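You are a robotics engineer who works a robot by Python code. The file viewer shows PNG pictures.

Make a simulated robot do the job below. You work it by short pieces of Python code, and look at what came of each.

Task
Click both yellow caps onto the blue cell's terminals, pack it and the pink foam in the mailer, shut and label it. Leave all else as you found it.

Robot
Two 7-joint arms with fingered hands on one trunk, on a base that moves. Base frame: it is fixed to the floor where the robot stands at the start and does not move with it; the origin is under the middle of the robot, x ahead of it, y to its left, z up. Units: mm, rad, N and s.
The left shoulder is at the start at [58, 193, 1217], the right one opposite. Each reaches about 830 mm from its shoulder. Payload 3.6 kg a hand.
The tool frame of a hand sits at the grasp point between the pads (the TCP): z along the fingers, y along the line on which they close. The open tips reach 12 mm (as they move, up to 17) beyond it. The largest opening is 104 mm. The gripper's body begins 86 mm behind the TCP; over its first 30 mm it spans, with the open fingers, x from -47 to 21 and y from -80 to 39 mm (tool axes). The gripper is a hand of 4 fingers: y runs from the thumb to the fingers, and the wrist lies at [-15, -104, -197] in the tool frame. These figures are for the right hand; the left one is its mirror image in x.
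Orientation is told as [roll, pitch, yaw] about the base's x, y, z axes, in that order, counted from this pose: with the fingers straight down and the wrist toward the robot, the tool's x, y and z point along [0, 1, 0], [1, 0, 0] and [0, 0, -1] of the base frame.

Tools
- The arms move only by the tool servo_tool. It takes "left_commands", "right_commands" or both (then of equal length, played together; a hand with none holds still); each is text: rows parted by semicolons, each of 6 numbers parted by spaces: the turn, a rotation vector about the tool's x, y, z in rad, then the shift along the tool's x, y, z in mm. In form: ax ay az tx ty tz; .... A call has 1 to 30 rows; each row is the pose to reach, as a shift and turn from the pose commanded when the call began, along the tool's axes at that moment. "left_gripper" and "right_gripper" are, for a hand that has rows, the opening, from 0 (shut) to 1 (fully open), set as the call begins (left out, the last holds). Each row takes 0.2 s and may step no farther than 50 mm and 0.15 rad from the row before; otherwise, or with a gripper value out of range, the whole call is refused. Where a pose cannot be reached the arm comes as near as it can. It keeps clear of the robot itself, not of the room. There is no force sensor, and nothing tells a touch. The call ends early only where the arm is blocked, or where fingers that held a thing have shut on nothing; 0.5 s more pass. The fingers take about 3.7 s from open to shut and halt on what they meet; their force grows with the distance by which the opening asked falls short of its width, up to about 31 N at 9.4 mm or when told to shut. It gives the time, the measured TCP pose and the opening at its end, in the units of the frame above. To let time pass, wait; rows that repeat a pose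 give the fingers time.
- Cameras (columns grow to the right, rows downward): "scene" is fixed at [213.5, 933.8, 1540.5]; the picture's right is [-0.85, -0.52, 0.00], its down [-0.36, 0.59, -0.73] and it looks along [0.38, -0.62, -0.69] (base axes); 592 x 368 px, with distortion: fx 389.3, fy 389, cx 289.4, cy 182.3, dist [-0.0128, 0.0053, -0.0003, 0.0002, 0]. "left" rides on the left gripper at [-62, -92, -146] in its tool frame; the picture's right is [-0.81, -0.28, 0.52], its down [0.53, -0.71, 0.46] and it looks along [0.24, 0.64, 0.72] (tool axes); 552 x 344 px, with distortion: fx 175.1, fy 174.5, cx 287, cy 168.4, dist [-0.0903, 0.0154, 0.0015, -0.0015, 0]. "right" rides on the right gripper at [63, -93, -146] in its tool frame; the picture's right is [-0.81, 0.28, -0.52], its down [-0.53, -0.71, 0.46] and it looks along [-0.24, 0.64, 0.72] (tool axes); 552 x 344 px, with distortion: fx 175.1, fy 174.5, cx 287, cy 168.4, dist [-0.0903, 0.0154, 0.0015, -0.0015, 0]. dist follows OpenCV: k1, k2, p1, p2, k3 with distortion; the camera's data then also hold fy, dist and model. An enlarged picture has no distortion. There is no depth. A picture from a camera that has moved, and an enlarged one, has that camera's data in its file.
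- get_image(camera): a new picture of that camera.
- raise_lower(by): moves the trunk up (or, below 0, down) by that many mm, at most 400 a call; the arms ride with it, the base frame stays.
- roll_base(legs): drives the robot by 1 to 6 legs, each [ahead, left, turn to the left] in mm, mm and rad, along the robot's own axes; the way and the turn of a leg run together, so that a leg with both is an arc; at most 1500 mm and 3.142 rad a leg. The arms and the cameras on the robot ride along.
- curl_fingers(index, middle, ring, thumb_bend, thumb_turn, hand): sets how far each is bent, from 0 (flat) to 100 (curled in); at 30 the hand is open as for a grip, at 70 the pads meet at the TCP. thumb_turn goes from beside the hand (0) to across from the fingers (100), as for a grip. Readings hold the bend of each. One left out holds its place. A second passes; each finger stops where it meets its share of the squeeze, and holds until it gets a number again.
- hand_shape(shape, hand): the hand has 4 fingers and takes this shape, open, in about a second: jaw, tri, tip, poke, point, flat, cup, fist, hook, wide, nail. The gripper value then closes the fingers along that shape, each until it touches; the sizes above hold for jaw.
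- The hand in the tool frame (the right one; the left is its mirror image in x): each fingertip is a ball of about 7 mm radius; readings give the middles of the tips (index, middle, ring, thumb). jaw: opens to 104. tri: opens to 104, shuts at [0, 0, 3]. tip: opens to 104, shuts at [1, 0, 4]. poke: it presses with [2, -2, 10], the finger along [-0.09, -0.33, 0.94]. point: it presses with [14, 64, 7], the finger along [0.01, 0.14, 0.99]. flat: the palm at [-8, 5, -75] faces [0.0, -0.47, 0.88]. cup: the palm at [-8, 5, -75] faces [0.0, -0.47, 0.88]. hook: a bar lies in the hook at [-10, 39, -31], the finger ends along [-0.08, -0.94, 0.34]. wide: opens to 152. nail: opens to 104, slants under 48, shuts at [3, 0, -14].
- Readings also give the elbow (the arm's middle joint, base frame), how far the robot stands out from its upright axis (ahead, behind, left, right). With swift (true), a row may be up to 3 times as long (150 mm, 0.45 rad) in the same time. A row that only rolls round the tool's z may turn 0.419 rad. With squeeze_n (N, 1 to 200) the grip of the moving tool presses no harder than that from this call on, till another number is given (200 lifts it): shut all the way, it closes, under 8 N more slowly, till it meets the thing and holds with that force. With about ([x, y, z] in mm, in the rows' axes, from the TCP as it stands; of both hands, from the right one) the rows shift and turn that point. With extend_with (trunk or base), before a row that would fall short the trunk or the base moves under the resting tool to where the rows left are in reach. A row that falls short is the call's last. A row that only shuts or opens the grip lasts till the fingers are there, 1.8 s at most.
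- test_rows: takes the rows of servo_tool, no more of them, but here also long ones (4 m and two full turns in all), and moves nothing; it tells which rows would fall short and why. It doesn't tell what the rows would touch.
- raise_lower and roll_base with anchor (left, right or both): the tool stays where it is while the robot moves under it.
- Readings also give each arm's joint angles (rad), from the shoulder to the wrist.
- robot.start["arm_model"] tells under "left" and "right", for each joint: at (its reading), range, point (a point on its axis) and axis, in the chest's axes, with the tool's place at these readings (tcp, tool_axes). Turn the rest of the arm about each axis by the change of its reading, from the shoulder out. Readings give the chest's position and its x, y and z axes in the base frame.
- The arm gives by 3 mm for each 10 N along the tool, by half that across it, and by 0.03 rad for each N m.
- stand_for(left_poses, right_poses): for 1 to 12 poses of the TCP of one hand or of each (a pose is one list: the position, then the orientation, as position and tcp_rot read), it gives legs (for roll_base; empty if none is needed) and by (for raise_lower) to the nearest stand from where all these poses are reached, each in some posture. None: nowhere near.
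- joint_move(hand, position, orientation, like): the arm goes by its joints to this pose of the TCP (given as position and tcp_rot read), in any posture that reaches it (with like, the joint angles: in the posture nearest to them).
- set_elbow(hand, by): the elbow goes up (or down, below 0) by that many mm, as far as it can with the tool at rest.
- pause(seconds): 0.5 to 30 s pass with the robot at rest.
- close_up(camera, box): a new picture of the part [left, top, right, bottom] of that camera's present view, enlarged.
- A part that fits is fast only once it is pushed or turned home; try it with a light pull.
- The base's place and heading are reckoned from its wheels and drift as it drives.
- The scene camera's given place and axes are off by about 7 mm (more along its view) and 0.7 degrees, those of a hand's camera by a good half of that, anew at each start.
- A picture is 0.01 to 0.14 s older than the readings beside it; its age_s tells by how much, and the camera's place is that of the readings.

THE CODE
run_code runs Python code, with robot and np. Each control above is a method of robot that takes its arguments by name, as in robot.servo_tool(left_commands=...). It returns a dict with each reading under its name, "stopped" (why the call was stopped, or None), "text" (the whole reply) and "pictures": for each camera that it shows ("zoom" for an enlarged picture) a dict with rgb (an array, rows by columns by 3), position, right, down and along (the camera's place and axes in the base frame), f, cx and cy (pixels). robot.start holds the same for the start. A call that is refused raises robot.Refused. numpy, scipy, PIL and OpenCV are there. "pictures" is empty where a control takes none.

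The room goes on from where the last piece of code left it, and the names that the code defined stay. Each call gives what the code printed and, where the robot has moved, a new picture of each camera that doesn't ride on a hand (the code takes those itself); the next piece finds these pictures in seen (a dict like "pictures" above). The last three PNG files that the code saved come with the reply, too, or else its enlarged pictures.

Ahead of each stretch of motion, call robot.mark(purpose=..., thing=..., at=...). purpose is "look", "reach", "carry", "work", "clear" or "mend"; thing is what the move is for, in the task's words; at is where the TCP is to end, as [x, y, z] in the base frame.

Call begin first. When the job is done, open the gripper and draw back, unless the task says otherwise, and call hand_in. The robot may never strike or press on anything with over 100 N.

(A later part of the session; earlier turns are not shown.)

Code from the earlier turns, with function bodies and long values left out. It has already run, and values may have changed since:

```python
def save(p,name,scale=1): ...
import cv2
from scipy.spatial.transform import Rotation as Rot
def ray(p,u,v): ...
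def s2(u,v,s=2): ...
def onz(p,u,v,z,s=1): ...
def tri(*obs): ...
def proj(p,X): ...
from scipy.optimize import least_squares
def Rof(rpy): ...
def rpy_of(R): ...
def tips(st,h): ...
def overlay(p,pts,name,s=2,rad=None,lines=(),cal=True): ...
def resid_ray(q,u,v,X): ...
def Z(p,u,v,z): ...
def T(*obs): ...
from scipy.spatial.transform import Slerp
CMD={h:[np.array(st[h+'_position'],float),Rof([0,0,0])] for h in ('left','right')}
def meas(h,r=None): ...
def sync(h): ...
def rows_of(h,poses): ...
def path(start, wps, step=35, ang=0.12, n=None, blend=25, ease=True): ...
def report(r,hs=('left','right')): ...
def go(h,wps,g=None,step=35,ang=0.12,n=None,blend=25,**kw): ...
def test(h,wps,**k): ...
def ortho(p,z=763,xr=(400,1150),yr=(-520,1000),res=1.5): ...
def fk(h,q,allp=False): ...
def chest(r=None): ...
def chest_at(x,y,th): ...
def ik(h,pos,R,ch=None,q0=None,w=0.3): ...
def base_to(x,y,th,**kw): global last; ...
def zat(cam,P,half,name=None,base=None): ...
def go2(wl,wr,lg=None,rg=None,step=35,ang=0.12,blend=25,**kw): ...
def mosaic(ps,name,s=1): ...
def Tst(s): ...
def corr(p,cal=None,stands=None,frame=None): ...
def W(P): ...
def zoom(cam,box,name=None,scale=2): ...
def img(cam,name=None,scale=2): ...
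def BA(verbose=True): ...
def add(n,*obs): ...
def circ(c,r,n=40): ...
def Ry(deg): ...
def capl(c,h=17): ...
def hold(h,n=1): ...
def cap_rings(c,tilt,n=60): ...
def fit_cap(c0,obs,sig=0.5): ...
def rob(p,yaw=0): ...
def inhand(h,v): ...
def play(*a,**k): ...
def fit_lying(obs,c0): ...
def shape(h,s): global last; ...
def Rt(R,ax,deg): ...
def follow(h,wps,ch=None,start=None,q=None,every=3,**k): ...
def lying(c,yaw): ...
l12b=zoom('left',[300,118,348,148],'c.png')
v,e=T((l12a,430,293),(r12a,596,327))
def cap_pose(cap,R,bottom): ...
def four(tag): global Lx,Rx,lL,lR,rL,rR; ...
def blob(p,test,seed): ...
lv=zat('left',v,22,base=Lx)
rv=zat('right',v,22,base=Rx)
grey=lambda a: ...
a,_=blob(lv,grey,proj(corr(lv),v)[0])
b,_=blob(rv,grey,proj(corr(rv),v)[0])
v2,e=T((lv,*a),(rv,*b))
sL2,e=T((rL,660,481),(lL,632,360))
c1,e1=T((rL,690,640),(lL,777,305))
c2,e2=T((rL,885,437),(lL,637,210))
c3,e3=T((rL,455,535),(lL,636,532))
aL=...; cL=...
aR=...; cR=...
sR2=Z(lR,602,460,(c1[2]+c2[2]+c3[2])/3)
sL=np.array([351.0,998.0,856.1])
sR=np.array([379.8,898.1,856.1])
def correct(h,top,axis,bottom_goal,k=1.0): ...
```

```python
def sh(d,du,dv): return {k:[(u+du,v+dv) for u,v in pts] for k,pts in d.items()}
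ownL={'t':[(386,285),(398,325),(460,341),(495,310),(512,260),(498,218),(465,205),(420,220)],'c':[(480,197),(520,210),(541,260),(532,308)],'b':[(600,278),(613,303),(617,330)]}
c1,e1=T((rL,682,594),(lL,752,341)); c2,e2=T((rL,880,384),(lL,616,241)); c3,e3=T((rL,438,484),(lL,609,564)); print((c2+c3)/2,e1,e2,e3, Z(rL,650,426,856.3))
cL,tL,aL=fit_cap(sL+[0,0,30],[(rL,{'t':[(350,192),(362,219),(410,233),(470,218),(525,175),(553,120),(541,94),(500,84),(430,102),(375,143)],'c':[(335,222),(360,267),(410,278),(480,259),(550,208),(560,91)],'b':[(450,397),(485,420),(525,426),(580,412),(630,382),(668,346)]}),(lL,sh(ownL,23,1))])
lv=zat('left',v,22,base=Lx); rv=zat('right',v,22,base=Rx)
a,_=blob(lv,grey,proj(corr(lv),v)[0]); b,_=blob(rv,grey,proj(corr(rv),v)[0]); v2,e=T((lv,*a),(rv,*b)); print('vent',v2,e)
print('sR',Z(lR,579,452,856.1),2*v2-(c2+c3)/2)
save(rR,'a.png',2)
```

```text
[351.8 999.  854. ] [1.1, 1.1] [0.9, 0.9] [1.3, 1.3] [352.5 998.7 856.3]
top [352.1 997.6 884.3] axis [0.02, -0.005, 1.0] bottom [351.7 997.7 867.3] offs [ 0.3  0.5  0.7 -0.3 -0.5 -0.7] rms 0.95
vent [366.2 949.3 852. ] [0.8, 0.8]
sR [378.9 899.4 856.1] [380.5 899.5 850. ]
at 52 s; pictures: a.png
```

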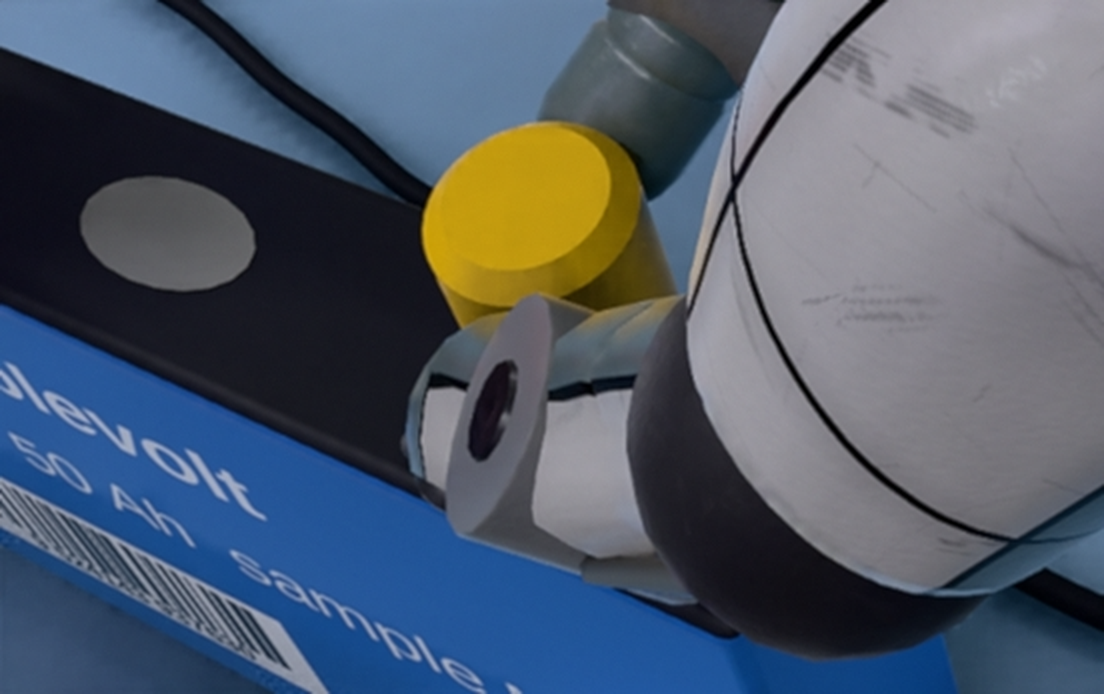

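```python
ownR={'t':[(420,258),(440,297),(490,310),(550,290),(588,240),(583,192),(545,166),(490,168),(440,203)],'c':[(401,270),(420,322),(465,344),(560,330),(610,280),(623,230),(600,183)]}
cR,tR,aR=fit_cap(sR+[0,0,30],[(lR,{'t':[(380,252),(395,283),(435,294),(490,279),(540,240),(560,195),(546,164),(505,152),(450,166),(403,203)],'c':[(363,275),(382,315),(435,333),(500,319),(565,272),(595,210),(578,170)],'b':[(445,432),(475,448),(510,451),(570,436),(615,403),(639,368)]}),(rR,sh(ownR,21,-39))])
print('sR',Z(lR,579,452,854.3))
```

```text
top [381.5 898.4 884.3] axis [0.014, -0.003, 1.0] bottom [381.3 898.4 867.3] offs [-0.7  0.4 -0.8  0.7 -0.4  0.8] rms 0.91
sR [380.4 898.7 854.3]
at 52 s; pictures: none, as the robot has not moved
```

```python
def off(h,d): return (CMD[h][0]+np.array(d,float),CMD[h][1])
r=play(left=[off('left',[0,.9,z]) for z in (-0.5,-2.5,-5,-7)],right=[off('right',[-.5,.6,z]) for z in (-0.5,-2.5,-5,-7)])
print(r['left_fingertips'],r['right_fingertips'])
four(0); save(rL,'a.png',2); save(lR,'b.png',2); mosaic([lL,rR],'c.png')
```

```text
t 52.6 stopped: None
left [347.6 997.1 873.7] [-0.028, -0.056, -0.263] err [-0.6  0.8 -0.9] rot err [-0.006, 0.001, -0.002] gap 13.6 jaw
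right [380.  895.3 867.5] [0.789, 0.002, 0.524] err [-2.  -0.1 -0.6] rot err [0.002, 0.004, 0.0] gap 15.3 tip
[[-5.7, 11.8, 3.5], [11.4, 13.1, 4.2], [28.7, 8.3, -0.2], [-0.7, -13.1, 1.8]] [[0.5, 15.2, 4.2], [-8.8, -2.5, -57.0], [-25.0, -5.2, -63.8], [0.9, -13.7, 3.0]]
at 53 s; pictures: scene, a.png, b.png, c.png
```

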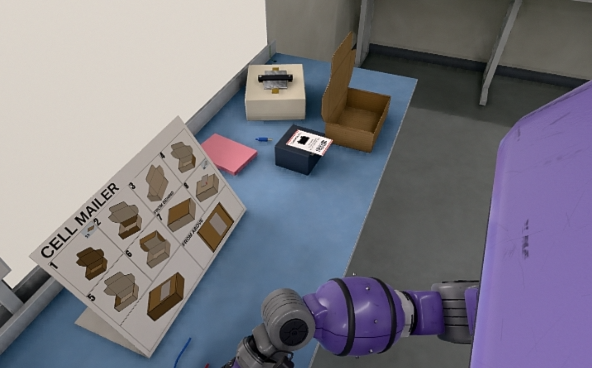

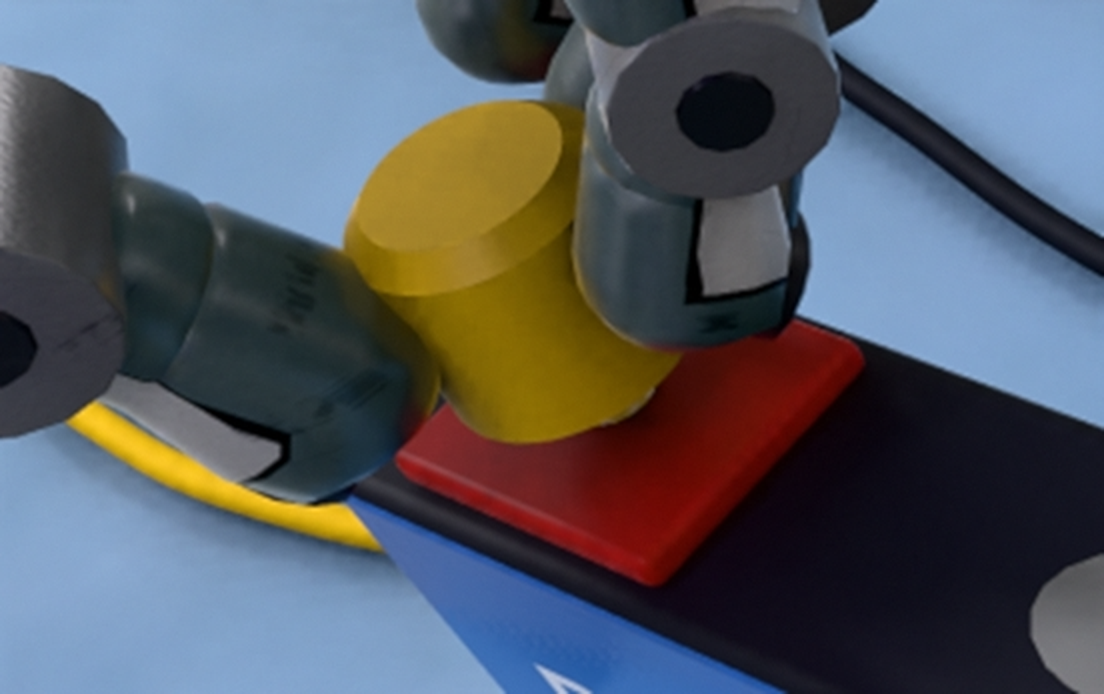

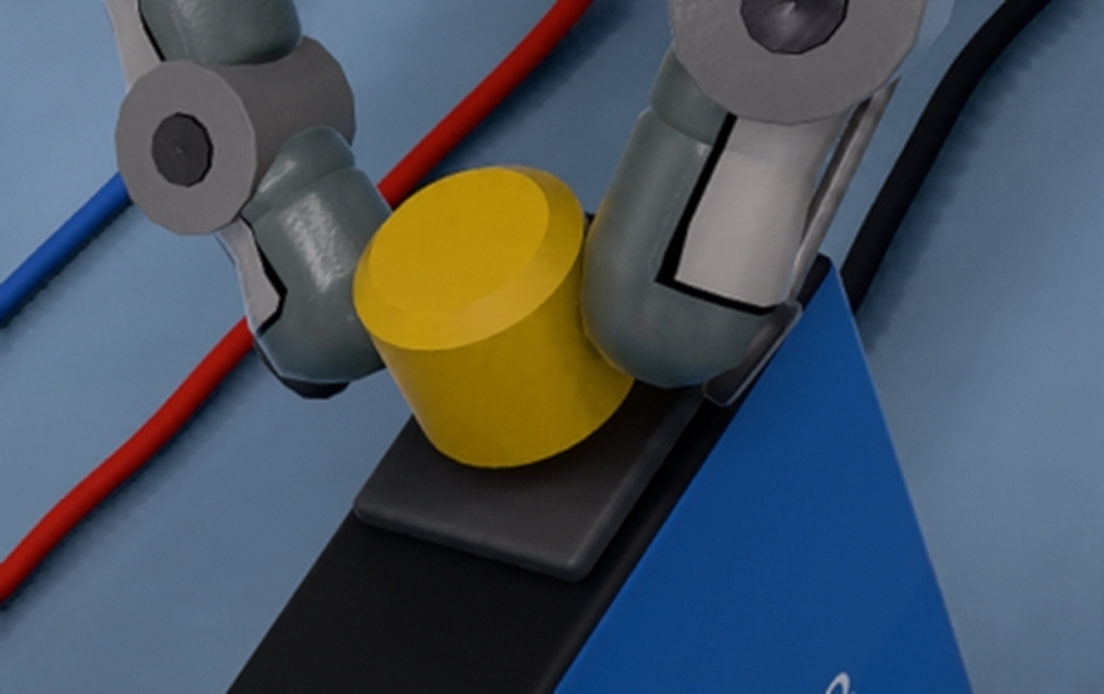

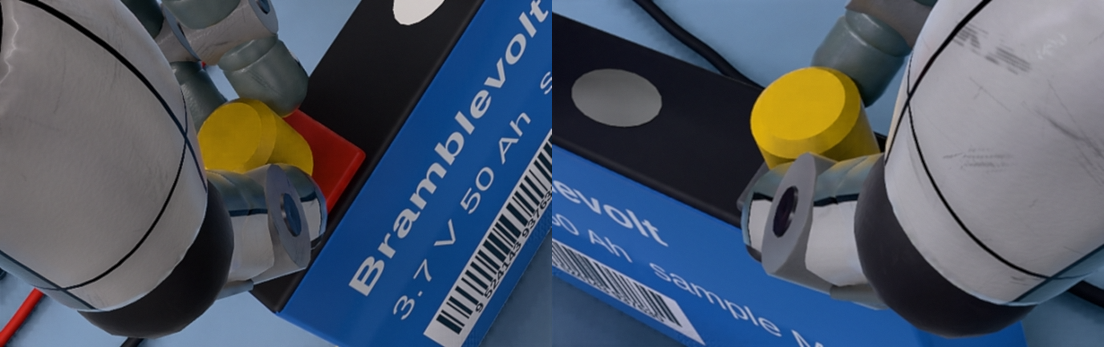

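```python
r=play(left=[off('left',[0,0,z]) for z in (-2,-4,-6,-7)],right=[off('right',[.5,0,z]) for z in (-2,-3.5,-5,-6)])
print(r['left_fingertips'],r['right_fingertips'])
four(0); save(rL,'a.png',2); save(lR,'b.png',2); mosaic([lL,rR],'c.png')
```

```text
t 53.7 stopped: None
left [347.8 995.5 867.3] [-0.028, -0.058, -0.263] err [-0.4 -0.8 -0.3] rot err [-0.007, -0.001, -0.002] gap 14.0 jaw
right [382.7 894.5 864.3] [0.789, -0.002, 0.526] err [ 0.2 -0.9  2.2] rot err [0.004, 0.0, 0.002] gap 15.2 tip
[[-6.8, 11.2, 3.3], [11.4, 13.1, 4.2], [28.7, 8.3, -0.2], [1.2, -13.0, 1.9]] [[1.5, 14.1, 3.0], [-8.8, -2.5, -57.0], [-25.0, -5.2, -63.8], [0.9, -13.7, 3.0]]
at 54 s; pictures: scene, a.png, b.png, c.png
```

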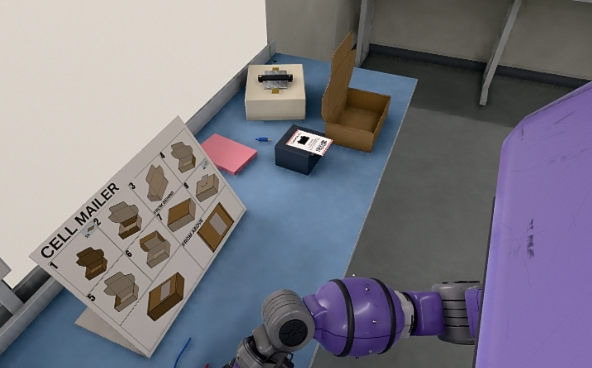

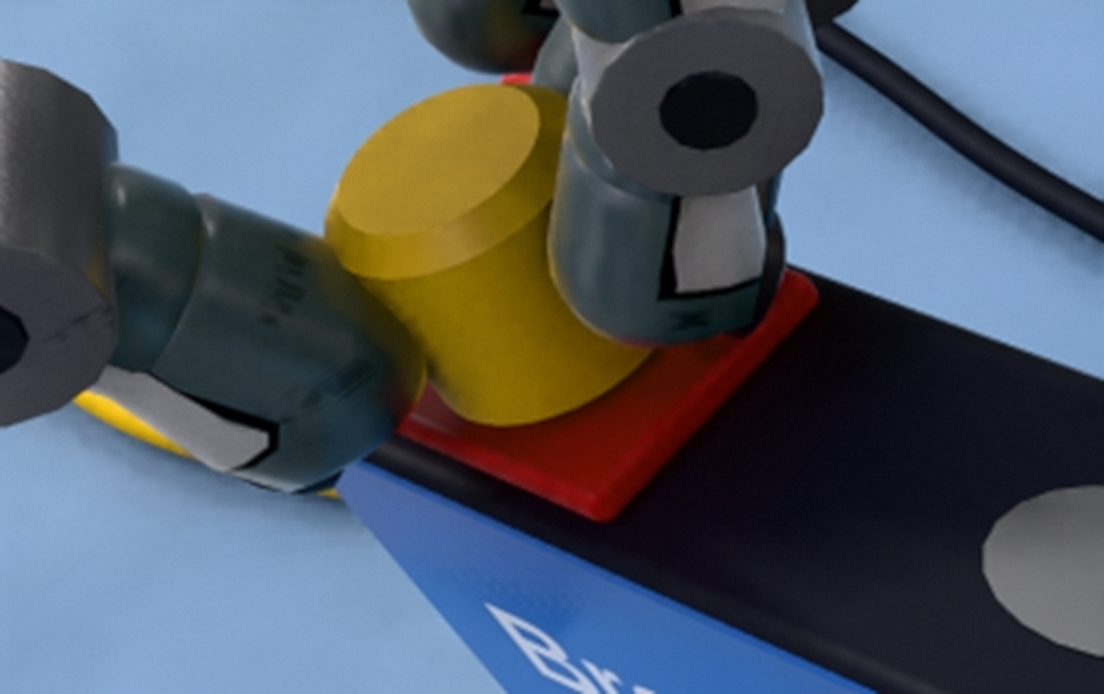

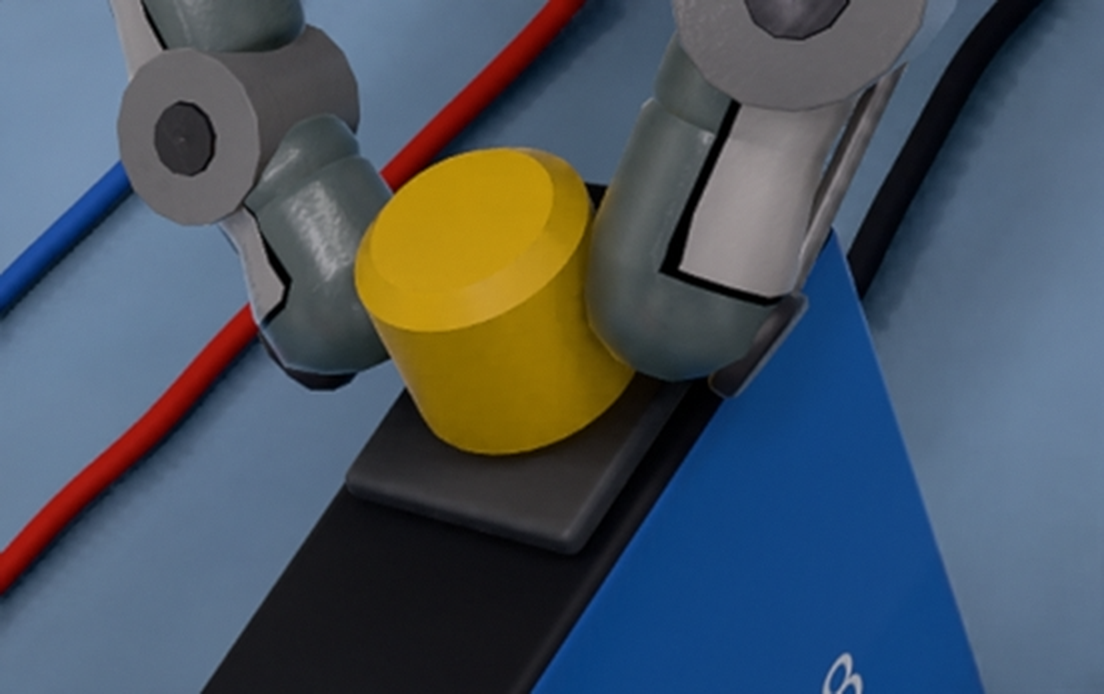

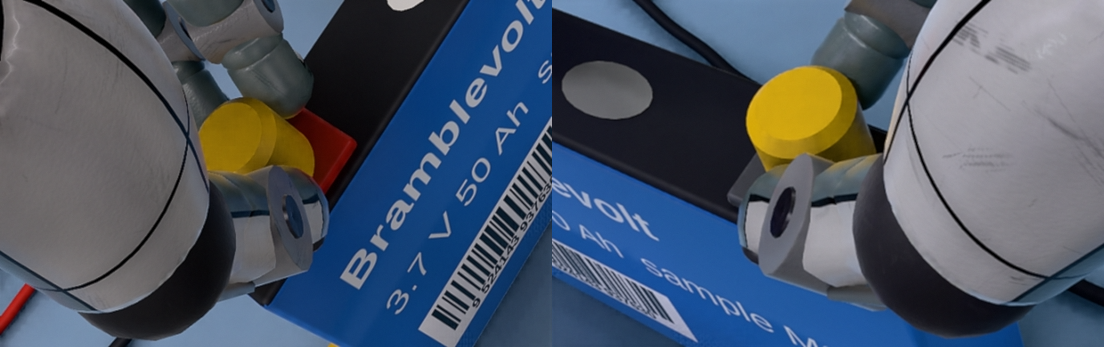

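```python
tt=(sL-sR)/np.linalg.norm(sL-sR)
def height_on_axis(p,u,v,base):
    o,d=ray(corr(p),*s2(u,v)); s=((base-o)[:2]@d[:2])/(d[:2]@d[:2]); X=o+s*d
    return round(X[2]-base[2],2),round(np.linalg.norm((X-base)[:2]),2)
mL=(Z(rL,597,497,856.1)+Z(rL,806,281,856.1))/2; print(mL,height_on_axis(rL,438,160,mL+13.2*tt))
mR=(Z(lR,350,474,856.1)+Z(lR,568,538,856.1))/2; 
k=(Z(l12b,336,470,856.1)+Z(l12b,553,515,856.1))/2-Z(l12b,511,344,856.1); print(k)
print(mR,height_on_axis(lR,462,221,mR-k))
overlay(rL,[],'a.png',lines=cap_rings(mL+13.2*tt+[0,0,17],[0,0]).values()); overlay(lR,[],'b.png',lines=cap_rings(mR-k+[0,0,17],[0,0]).values())
```

```text
[355.1 983.4 856.1] (np.float64(18.21), np.float64(0.52))
[-5.1 13.3  0. ]
[374.1 912.1 856.1] (np.float64(17.21), np.float64(0.56))
at 54 s; pictures: a.png, b.png
```

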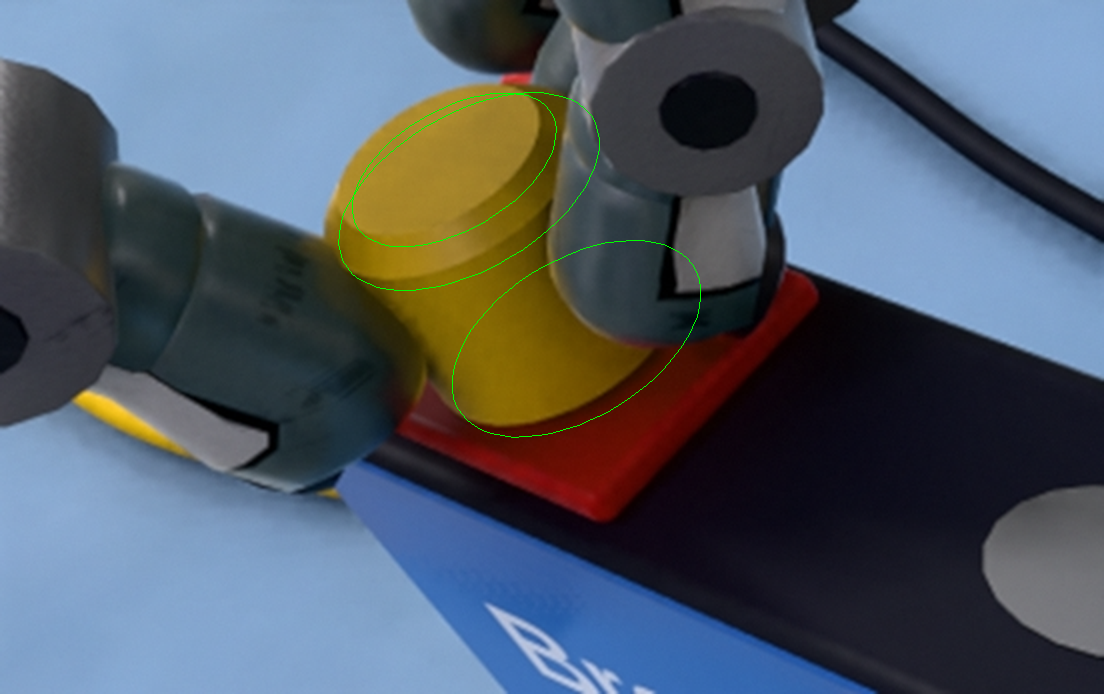

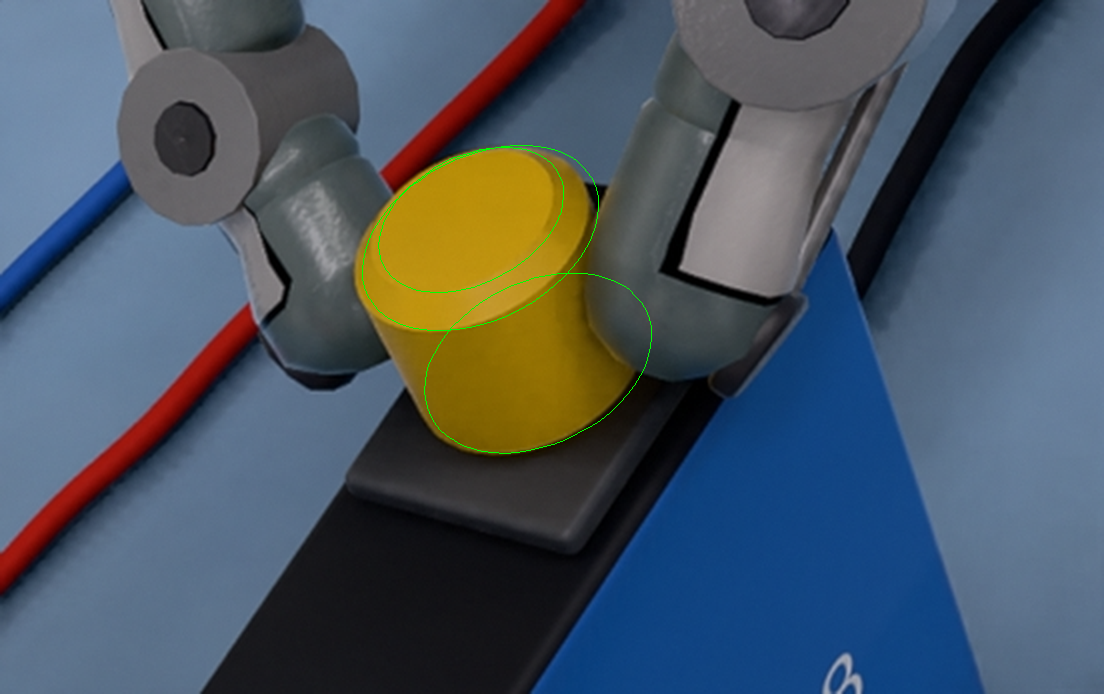

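```python
robot.mark(purpose='work',thing='yellow caps',at=[380,898,876])
RLp=Ry(-15); RRp=Rt(Ry(45),'y',8)
topL=np.array([sL[0],sL[1],873.3]); topR=np.array([sR[0],sR[1],873.3])
pl=topL-RLp@[2.8,2.5,10.5]; pr=topR-RRp@[0.3,0.7,10.3]
ul=path(CMD['left'],[off('left',[0,0,14]),(pl+[0,0,7],RLp)],step=10,n=7,blend=4); ur=path(CMD['right'],[off('right',[0,0,16]),(pr+[0,0,7],RRp)],step=12,ang=.14,n=7,blend=4)
print(len(ul),len(ur))
n=max(len(ul),len(ur)); ul+=[ul[-1]]*(n-len(ul)); ur+=[ur[-1]]*(n-len(ur))
r=play(left=hold('left'),right=hold('right'),lg=0.22,rg=0.24,quiet=True)
r=play(left=ul,right=ur)
r=play(left=hold('left'),right=hold('right'),lg=0,rg=0,squeeze_n=200)
print(r['left_fingertips'],r['right_fingertips'])
def four(tag=0):
    global Lx,Rx,lL,rL,lR,rR
    Lx=img('left'); Rx=img('right')
    lL=zat('left',sL+[0,0,14],30,base=Lx); rL=zat('right',sL+[0,0,14],22,base=Rx)
    lR=zat('left',sR+[0,0,14],22,base=Lx); rR=zat('right',sR+[0,0,14],30,base=Rx)
four(); mosaic([rL,lR],'a.png'); mosaic([lL,rR],'b.png')
print(tips(r,'left')-topL,tips(r,'right')[[0,3]]-topR)
```

```text
7 8
t 57.3 stopped: None
left [346.6 995.7 888.8] [-0.001, -0.002, -0.263] err [-1.3 -0.2 -2. ] rot err [-0.001, -0.002, -0.001] gap 22.6 jaw
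right [380.3 897.2 891.3] [0.139, -0.002, 0.787] err [-0.2  0.8  0.8] rot err [0.001, -0.002, 0.002] gap 26.7 tip
t 60.0 stopped: None
left [346.6 995.8 888.6] [-0.001, -0.002, -0.263] err [-1.3 -0.1 -2.2] rot err [-0.001, -0.002, -0.001] gap 0.2 jaw
right [380.1 897.2 891.4] [0.139, -0.002, 0.787] err [-0.4  0.8  0.9] rot err [0.001, -0.002, 0.002] gap 0.0 tip
[[-8.3, 0.8, 4.5], [13.1, 4.0, 3.8], [27.9, 2.7, 0.9], [1.7, -0.2, -2.8]] [[2.4, 5.1, 4.0], [-7.5, -2.7, -53.5], [-24.1, -6.2, -60.5], [0.7, -7.0, 3.3]]
[[ -5.8 -10.4  10.8]
 [  2.9   9.4  11.5]
 [  5.5  24.   14.4]
 [ -4.2  -0.5  18.1]] [[ 1.8  4.8 14.5]
 [-5.5 -5.  14.9]]
at 60 s; pictures: scene, a.png, b.png
```

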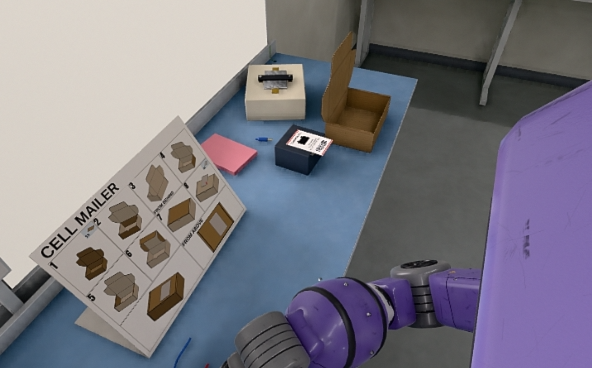

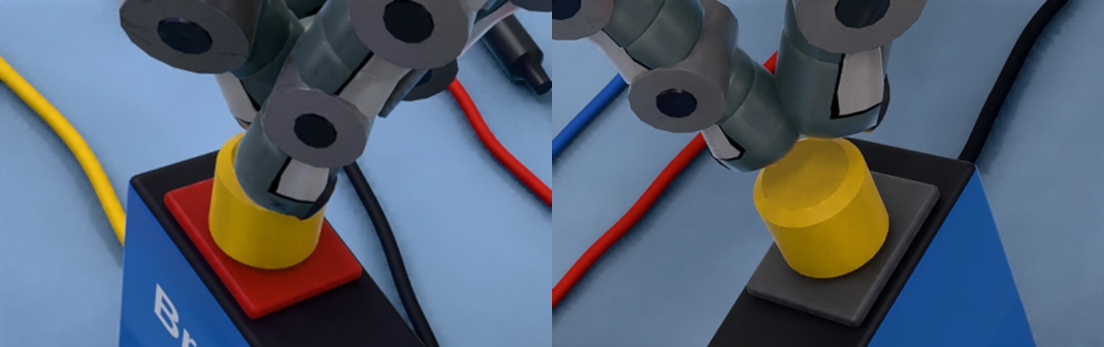

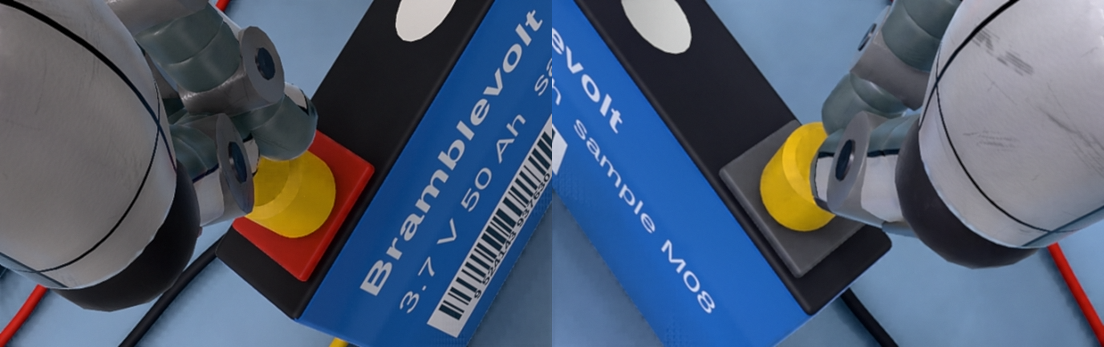

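```python
dl=np.array([5.6,10.2,0]); dr=np.array([1.8,0.1,0])
r=play(left=[off('left',dl+[0,0,z]) for z in (0,-2,-5,-8,-11,-14,-14)],right=[off('right',dr+[0,0,z]) for z in (-3,-6,-9,-12,-15,-18,-18)])
print(r['left_fingertips'],r['right_fingertips'])
print(tips(r,'left')-topL,tips(r,'right')[[0,3]]-topR)
old=(rL,lR,lL,rR)
four(); mosaic([rL,lR],'a.png'); mosaic([lL,rR],'b.png')
```

```text
t 61.9 stopped: None
left [ 353.2 1004.7  881.1] [-0.006, -0.008, -0.262] err [-0.3 -1.4  4.3] rot err [-0.008, -0.006, -0.0] gap 0.0 jaw
right [382.6 897.4 882.4] [0.141, -0.017, 0.788] err [0.3 0.9 9.9] rot err [0.013, -0.011, 0.003] gap 0.0 tip
[[-8.1, -0.2, -0.6], [11.9, 2.8, 2.5], [28.0, 2.4, 0.0], [1.6, 10.5, -2.6]] [[1.8, 1.6, 2.7], [-7.6, -2.9, -54.4], [-25.1, -4.0, -63.6], [-3.3, -6.1, 1.6]]
[[-0.1 -1.1  8.4]
 [ 8.  17.4  5.3]
 [11.8 33.1  7.7]
 [12.7  5.5 10.5]] [[ 2.4  2.   6.7]
 [ 0.7 -7.1  6.9]]
at 62 s; pictures: scene, a.png, b.png
```

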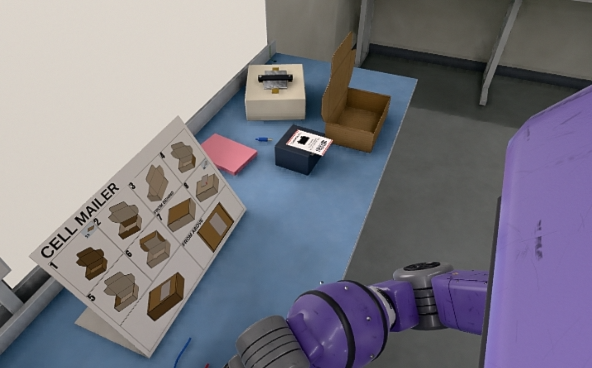

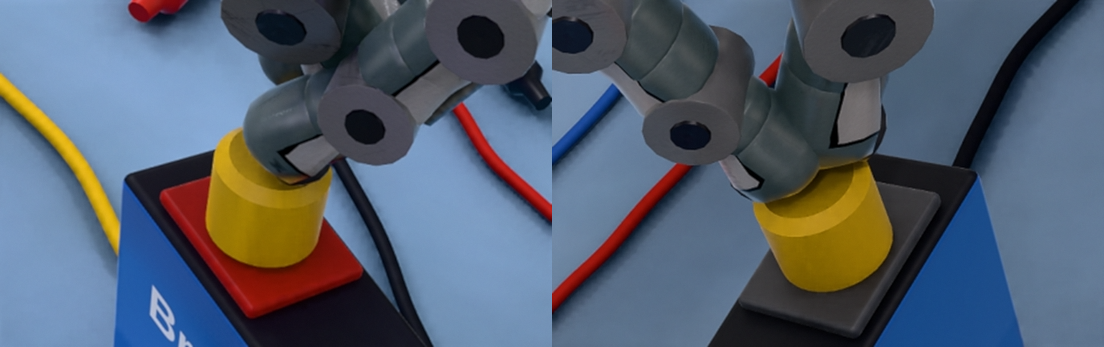

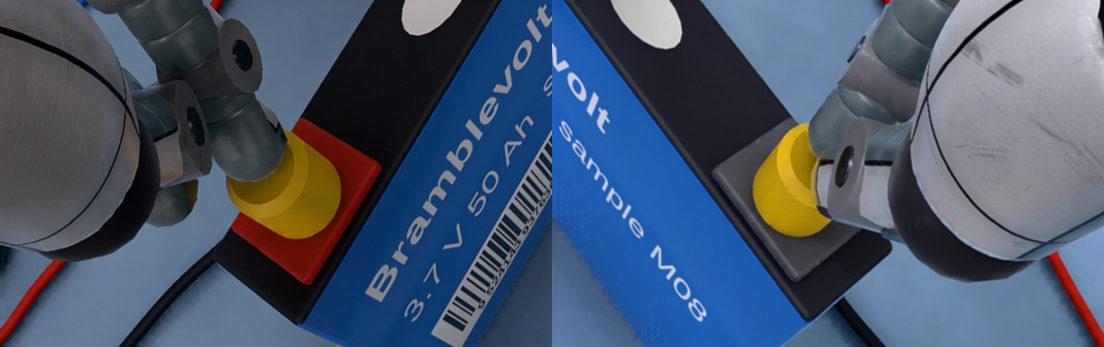

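```python
rL=zat('right',sL+[0,0,7],17,'a.png',base=Rx); lR=zat('left',sR+[0,0,7],19,'b.png',base=Lx)
```

```text
at 62 s; pictures: a.png, b.png
```

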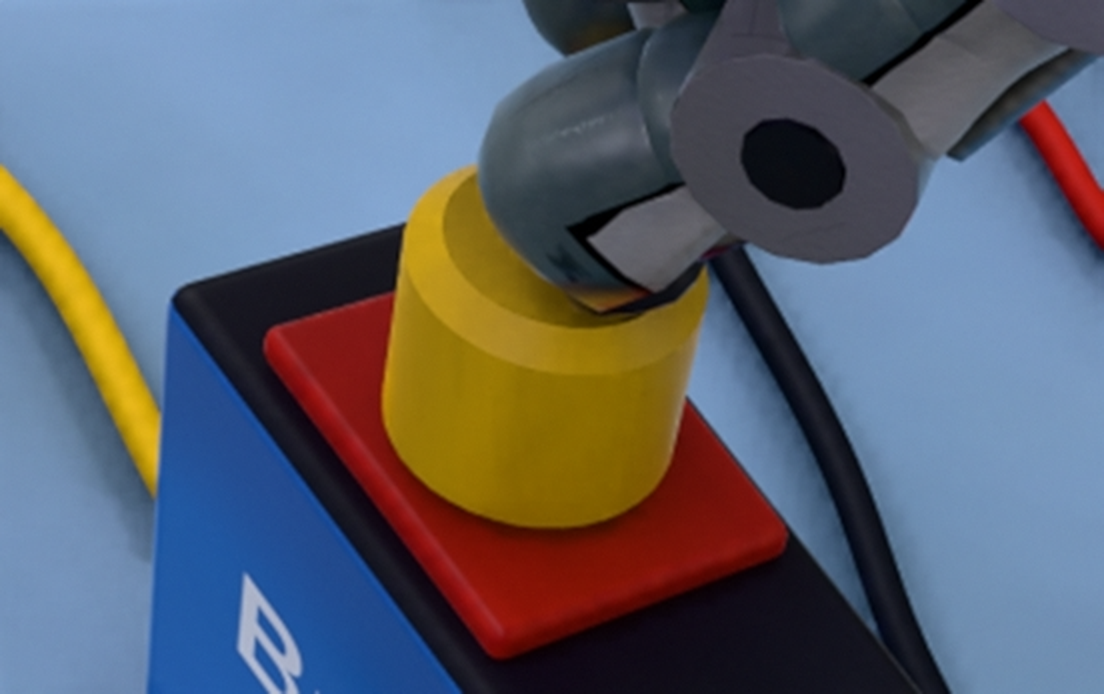

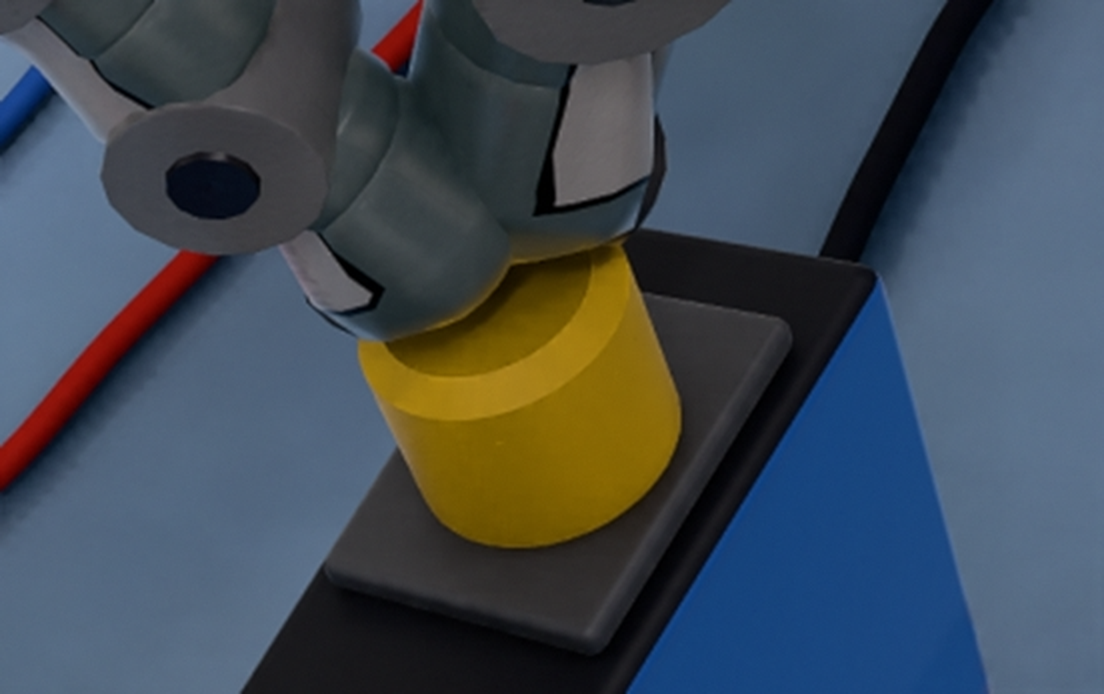

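```python
def ring_center(p,pts,z):
    X=np.array([Z(p,u,v,z)[:2] for u,v in pts]); s=least_squares(lambda c:np.linalg.norm(X-c[:2],axis=1)-c[2],[*(X.mean(0)+(corr(p)['along'][:2]*3)),9]); return s.x
for p,a,b,pts in ((rL,(270,329),(782,533),[(384,415),(400,458),(450,502),(520,526),(580,526),(635,505),(668,465)]),(lR,(326,566),(786,322),[(440,521),(470,541),(520,548),(580,534),(635,500),(670,458),(681,420)])):
    c=(Z(p,*a,856.1)+Z(p,*b,856.1))/2; rc=ring_center(p,pts,856.1); o=corr(p)['position']; d=c-o; dh=d[:2]/np.linalg.norm(d[:2])
    e=rc[:2]-c[:2]; print(c,rc,'along',e@dh,'across',np.cross(dh,e),'gap',(e@dh)*(-d[2])/np.linalg.norm(d[:2]))
```

```text
[349.5 998.2 856.1] [349.8 999.2   8.9] along 1.0033294150036944 across 0.1405636006147838 gap 1.1696006743927962
[378.3 900.7 856.1] [379.1 900.5   9.1] along 0.8338285802209643 across 0.1530502917954355 gap 1.0147457404461244
at 62 s; pictures: none, as the robot has not moved
```

```python
r=play(left=[off('left',[0,0,z]) for z in (-2.5,-5)],right=[off('right',[0,0.5,z]) for z in (-1.5,-3)])
print(tips(r,'left')[0]-topL,tips(r,'right')[[0,3]]-topR)
Lx=img('left'); Rx=img('right')
rL=zat('right',sL+[0,0,7],17,'a.png',base=Rx); lR=zat('left',sR+[0,0,7],19,'b.png',base=Lx)
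```

```text
t 62.8 stopped: None
left [ 354.4 1005.4  880.1] [-0.004, -0.017, -0.262] err [ 0.9 -0.7  8.3] rot err [-0.008, -0.015, -0.0] gap 0.0 jaw
right [382.6 897.2 882.2] [0.139, -0.02, 0.788] err [ 0.3  0.2 12.7] rot err [0.014, -0.015, 0.003] gap 0.0 tip
[-0.4 -1.5  7.4] [[ 1.3  1.8  6. ]
 [-1.1 -7.7  4.4]]
at 63 s; pictures: scene, a.png, b.png
```

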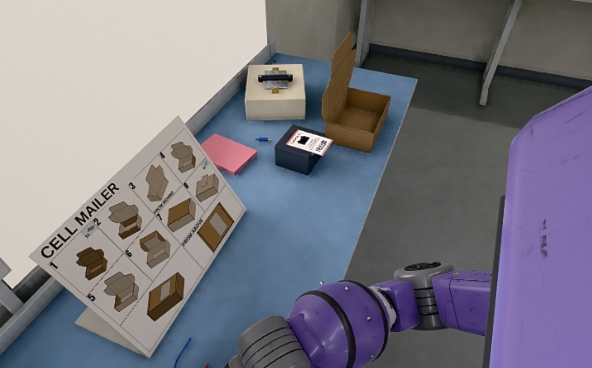

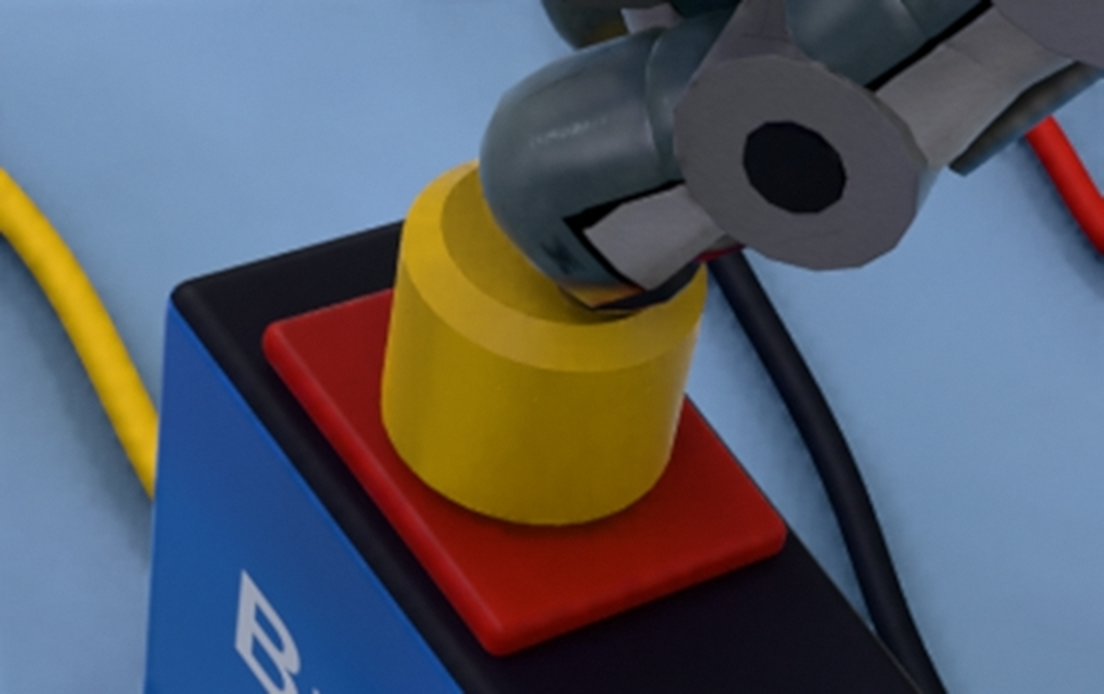

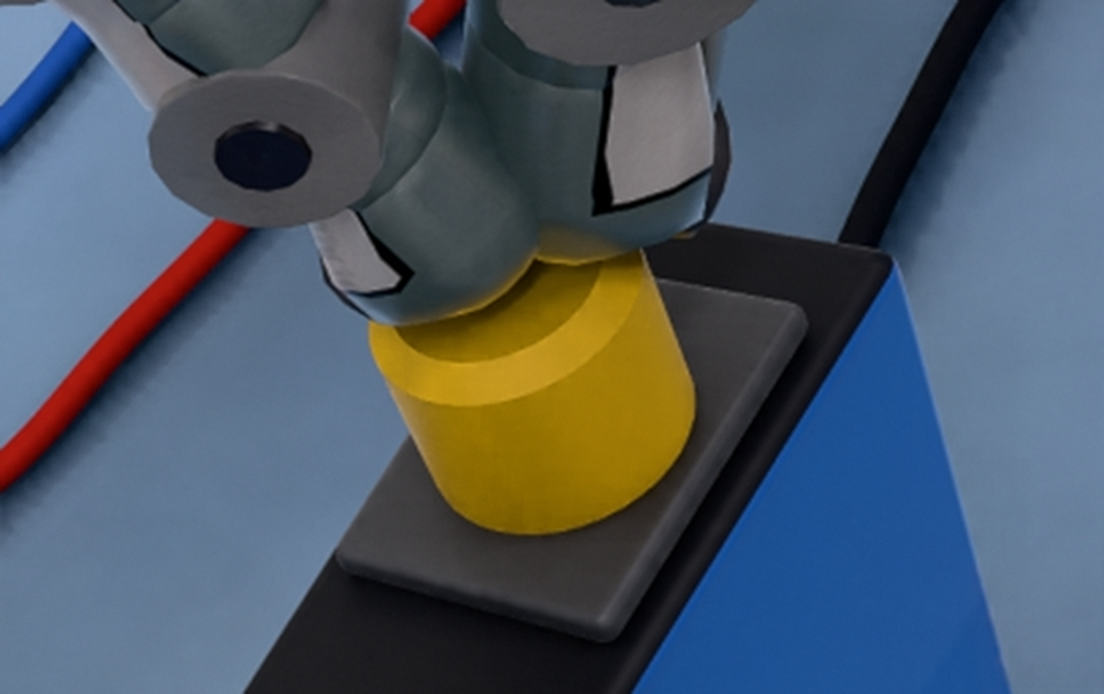

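```python
r=play(left=[off('left',[0,0,z]) for z in (7,15,22)],right=[off('right',[0,0,z]) for z in (7,14,20)],quiet=True)
gl=np.array([sL[0]-.4,sL[1]+.4,867.0])-RLp@[2.8,1.6,3.5]; gr=np.array([sR[0],sR[1]+.8,866.0])-RRp@[0.5,1.0,3.5]
ul=path(CMD['left'],[(gl+[0,0,26],RLp)],n=5); ur=path(CMD['right'],[(gr+[0,0,20],RRp)],n=5)
r=play(left=ul,right=ur,lg=0.25,rg=0.26,quiet=True)
print(r['left_fingertips'],r['right_fingertips'])
assert r['left_finger_gap']>22 and r['right_finger_gap']>22
r=go2([(gl,RLp)],[(gr,RRp)],step=9)
r=play(left=hold('left',3),right=hold('right',3),lg=0.10,rg=0.13,squeeze_n=1.6)
print(r['left_fingertips'],r['right_fingertips'])
four(); a0=(rL,lR)
r=play(left=[off('left',[0,0,z]) for z in (1.5,3,5)],right=[off('right',[0,0,z]) for z in (1.5,3,5)])
print(r['left_fingertips'],r['right_fingertips'])
four(); mosaic(a0,'a.png'); mosaic([rL,lR],'b.png'); mosaic([lL,rR],'c.png')
```

```text
[[-6.7, 19.9, 4.4], [11.4, 20.5, 4.2], [27.5, 19.8, -0.2], [1.7, -22.6, 3.0]] [[0.8, 20.8, 3.6], [-9.5, -2.8, -46.6], [-25.4, -7.1, -54.7], [-0.6, -22.0, 1.9]]
t 66.7 stopped: None
left [347.9 995.4 868.8] [-0.001, -0.002, -0.264] err [-0.4 -0.7 -1.7] rot err [-0.001, -0.002, -0.002] gap 28.0 jaw
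right [379.2 899.2 870. ] [0.14, -0.003, 0.786] err [-0.6  1.7  0.6] rot err [0.002, -0.002, 0.001] gap 30.0 tip
t 68.1 stopped: None
left [348.1 995.3 868.8] [-0.001, -0.002, -0.264] err [-0.2 -0.8 -1.7] rot err [-0.001, -0.002, -0.002] gap 13.6 jaw
right [379.4 899.2 870.3] [0.14, -0.003, 0.786] err [-0.4  1.7  0.9] rot err [0.002, -0.002, 0.001] gap 16.4 tip
[[-5.9, 10.8, 3.4], [11.1, 13.1, 4.7], [28.2, 5.8, 1.8], [-0.6, -15.3, 2.4]] [[-0.3, 14.1, 3.8], [-9.0, -3.0, -50.1], [-24.7, -5.9, -58.1], [0.5, -15.8, 2.9]]
t 69.2 stopped: None
left [348.9 995.7 873. ] [-0.003, -0.002, -0.264] err [ 0.6 -0.4 -2.5] rot err [-0.003, -0.001, -0.002] gap 12.0 jaw
right [379.3 897.  874.7] [0.14, -0.003, 0.786] err [-0.5 -0.5  0.3] rot err [0.002, -0.002, 0.001] gap 14.0 tip
[[-5.9, 10.8, 3.4], [11.1, 13.1, 4.7], [28.2, 5.8, 1.8], [-0.3, -16.4, 3.1]] [[-0.1, 14.7, 4.3], [-7.7, -3.3, -50.5], [-24.7, -5.9, -58.1], [0.5, -15.8, 2.9]]
at 69 s; pictures: scene, a.png, b.png, c.png
```

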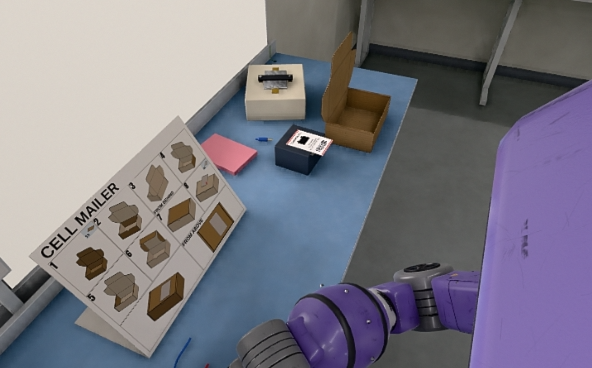

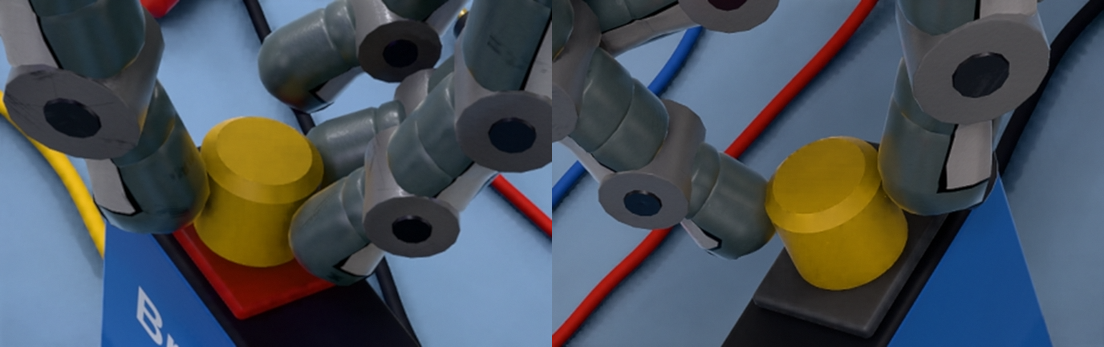

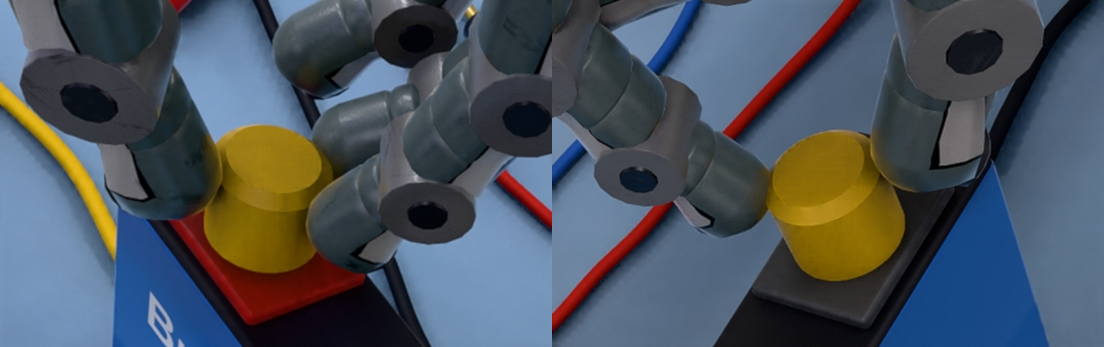

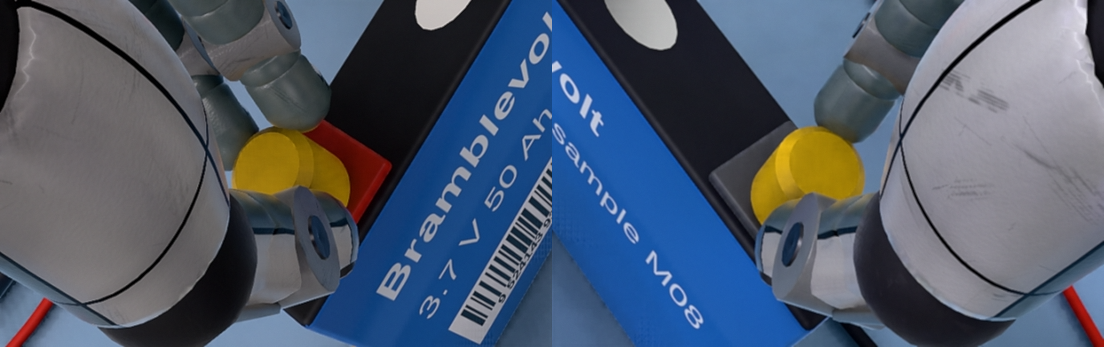

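```python
robot.mark(purpose='clear',thing='yellow caps',at=[305,1075,930])
th=np.radians(16.0); n_=np.array([np.cos(th),np.sin(th),0]); t_=np.array([-np.sin(th),np.cos(th),0]); Cc=np.array([365.2,948.6,807.5])
Rg=np.stack([[0,0,-1.],t_,n_],1)
Rmid=Slerp([0,1],Rot.from_matrix([RRp,Rg]))(0.4).as_matrix()
r=play(left=hold('left'),right=hold('right'),lg=0.25,rg=0.27,squeeze_n=200,quiet=True)
r=go2([off('left',[0,0,28]),([305,1075,930],Ry(-25))],[off('right',[0,0,28]),(Cc-60*n_-40*t_+[0,0,90],Rmid)],lg=1,rg=1,step=25,ang=.14,blend=12)
robot.mark(purpose='reach',thing='blue cell',at=[float(x) for x in Cc+13*n_])
r=shape('right','wide')
Lx=img('left'); Rx=img('right'); l13=zat('left',inhand('right',[0,0,-30]),85,base=Lx)
overlay(l13,tips(r,'right'),'a.png',rad=7); mosaic([Lx,Rx],'b.png')
```

```text
t 72.4 stopped: None
left [ 305.  1073.2  928.1] [0.002, -0.003, -0.433] err [ 0.  -1.8 -1.9] rot err [0.001, -0.004, 0.003] gap 95.0 jaw
right [316.8 893.6 898.9] [-0.532, -0.238, 1.194] err [-1.7 -0.   1.4] rot err [0.002, 0.0, -0.001] gap 98.0 tip
[[5.6, 81.6, -13.5], [-11.6, 82.5, -11.7], [-28.8, 79.9, -13.9], [1.0, -83.1, -15.3]] [14.0, 17.0, 16.0, 0.0, 100.0] 150.6
at 74 s; pictures: scene, a.png, b.png
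```

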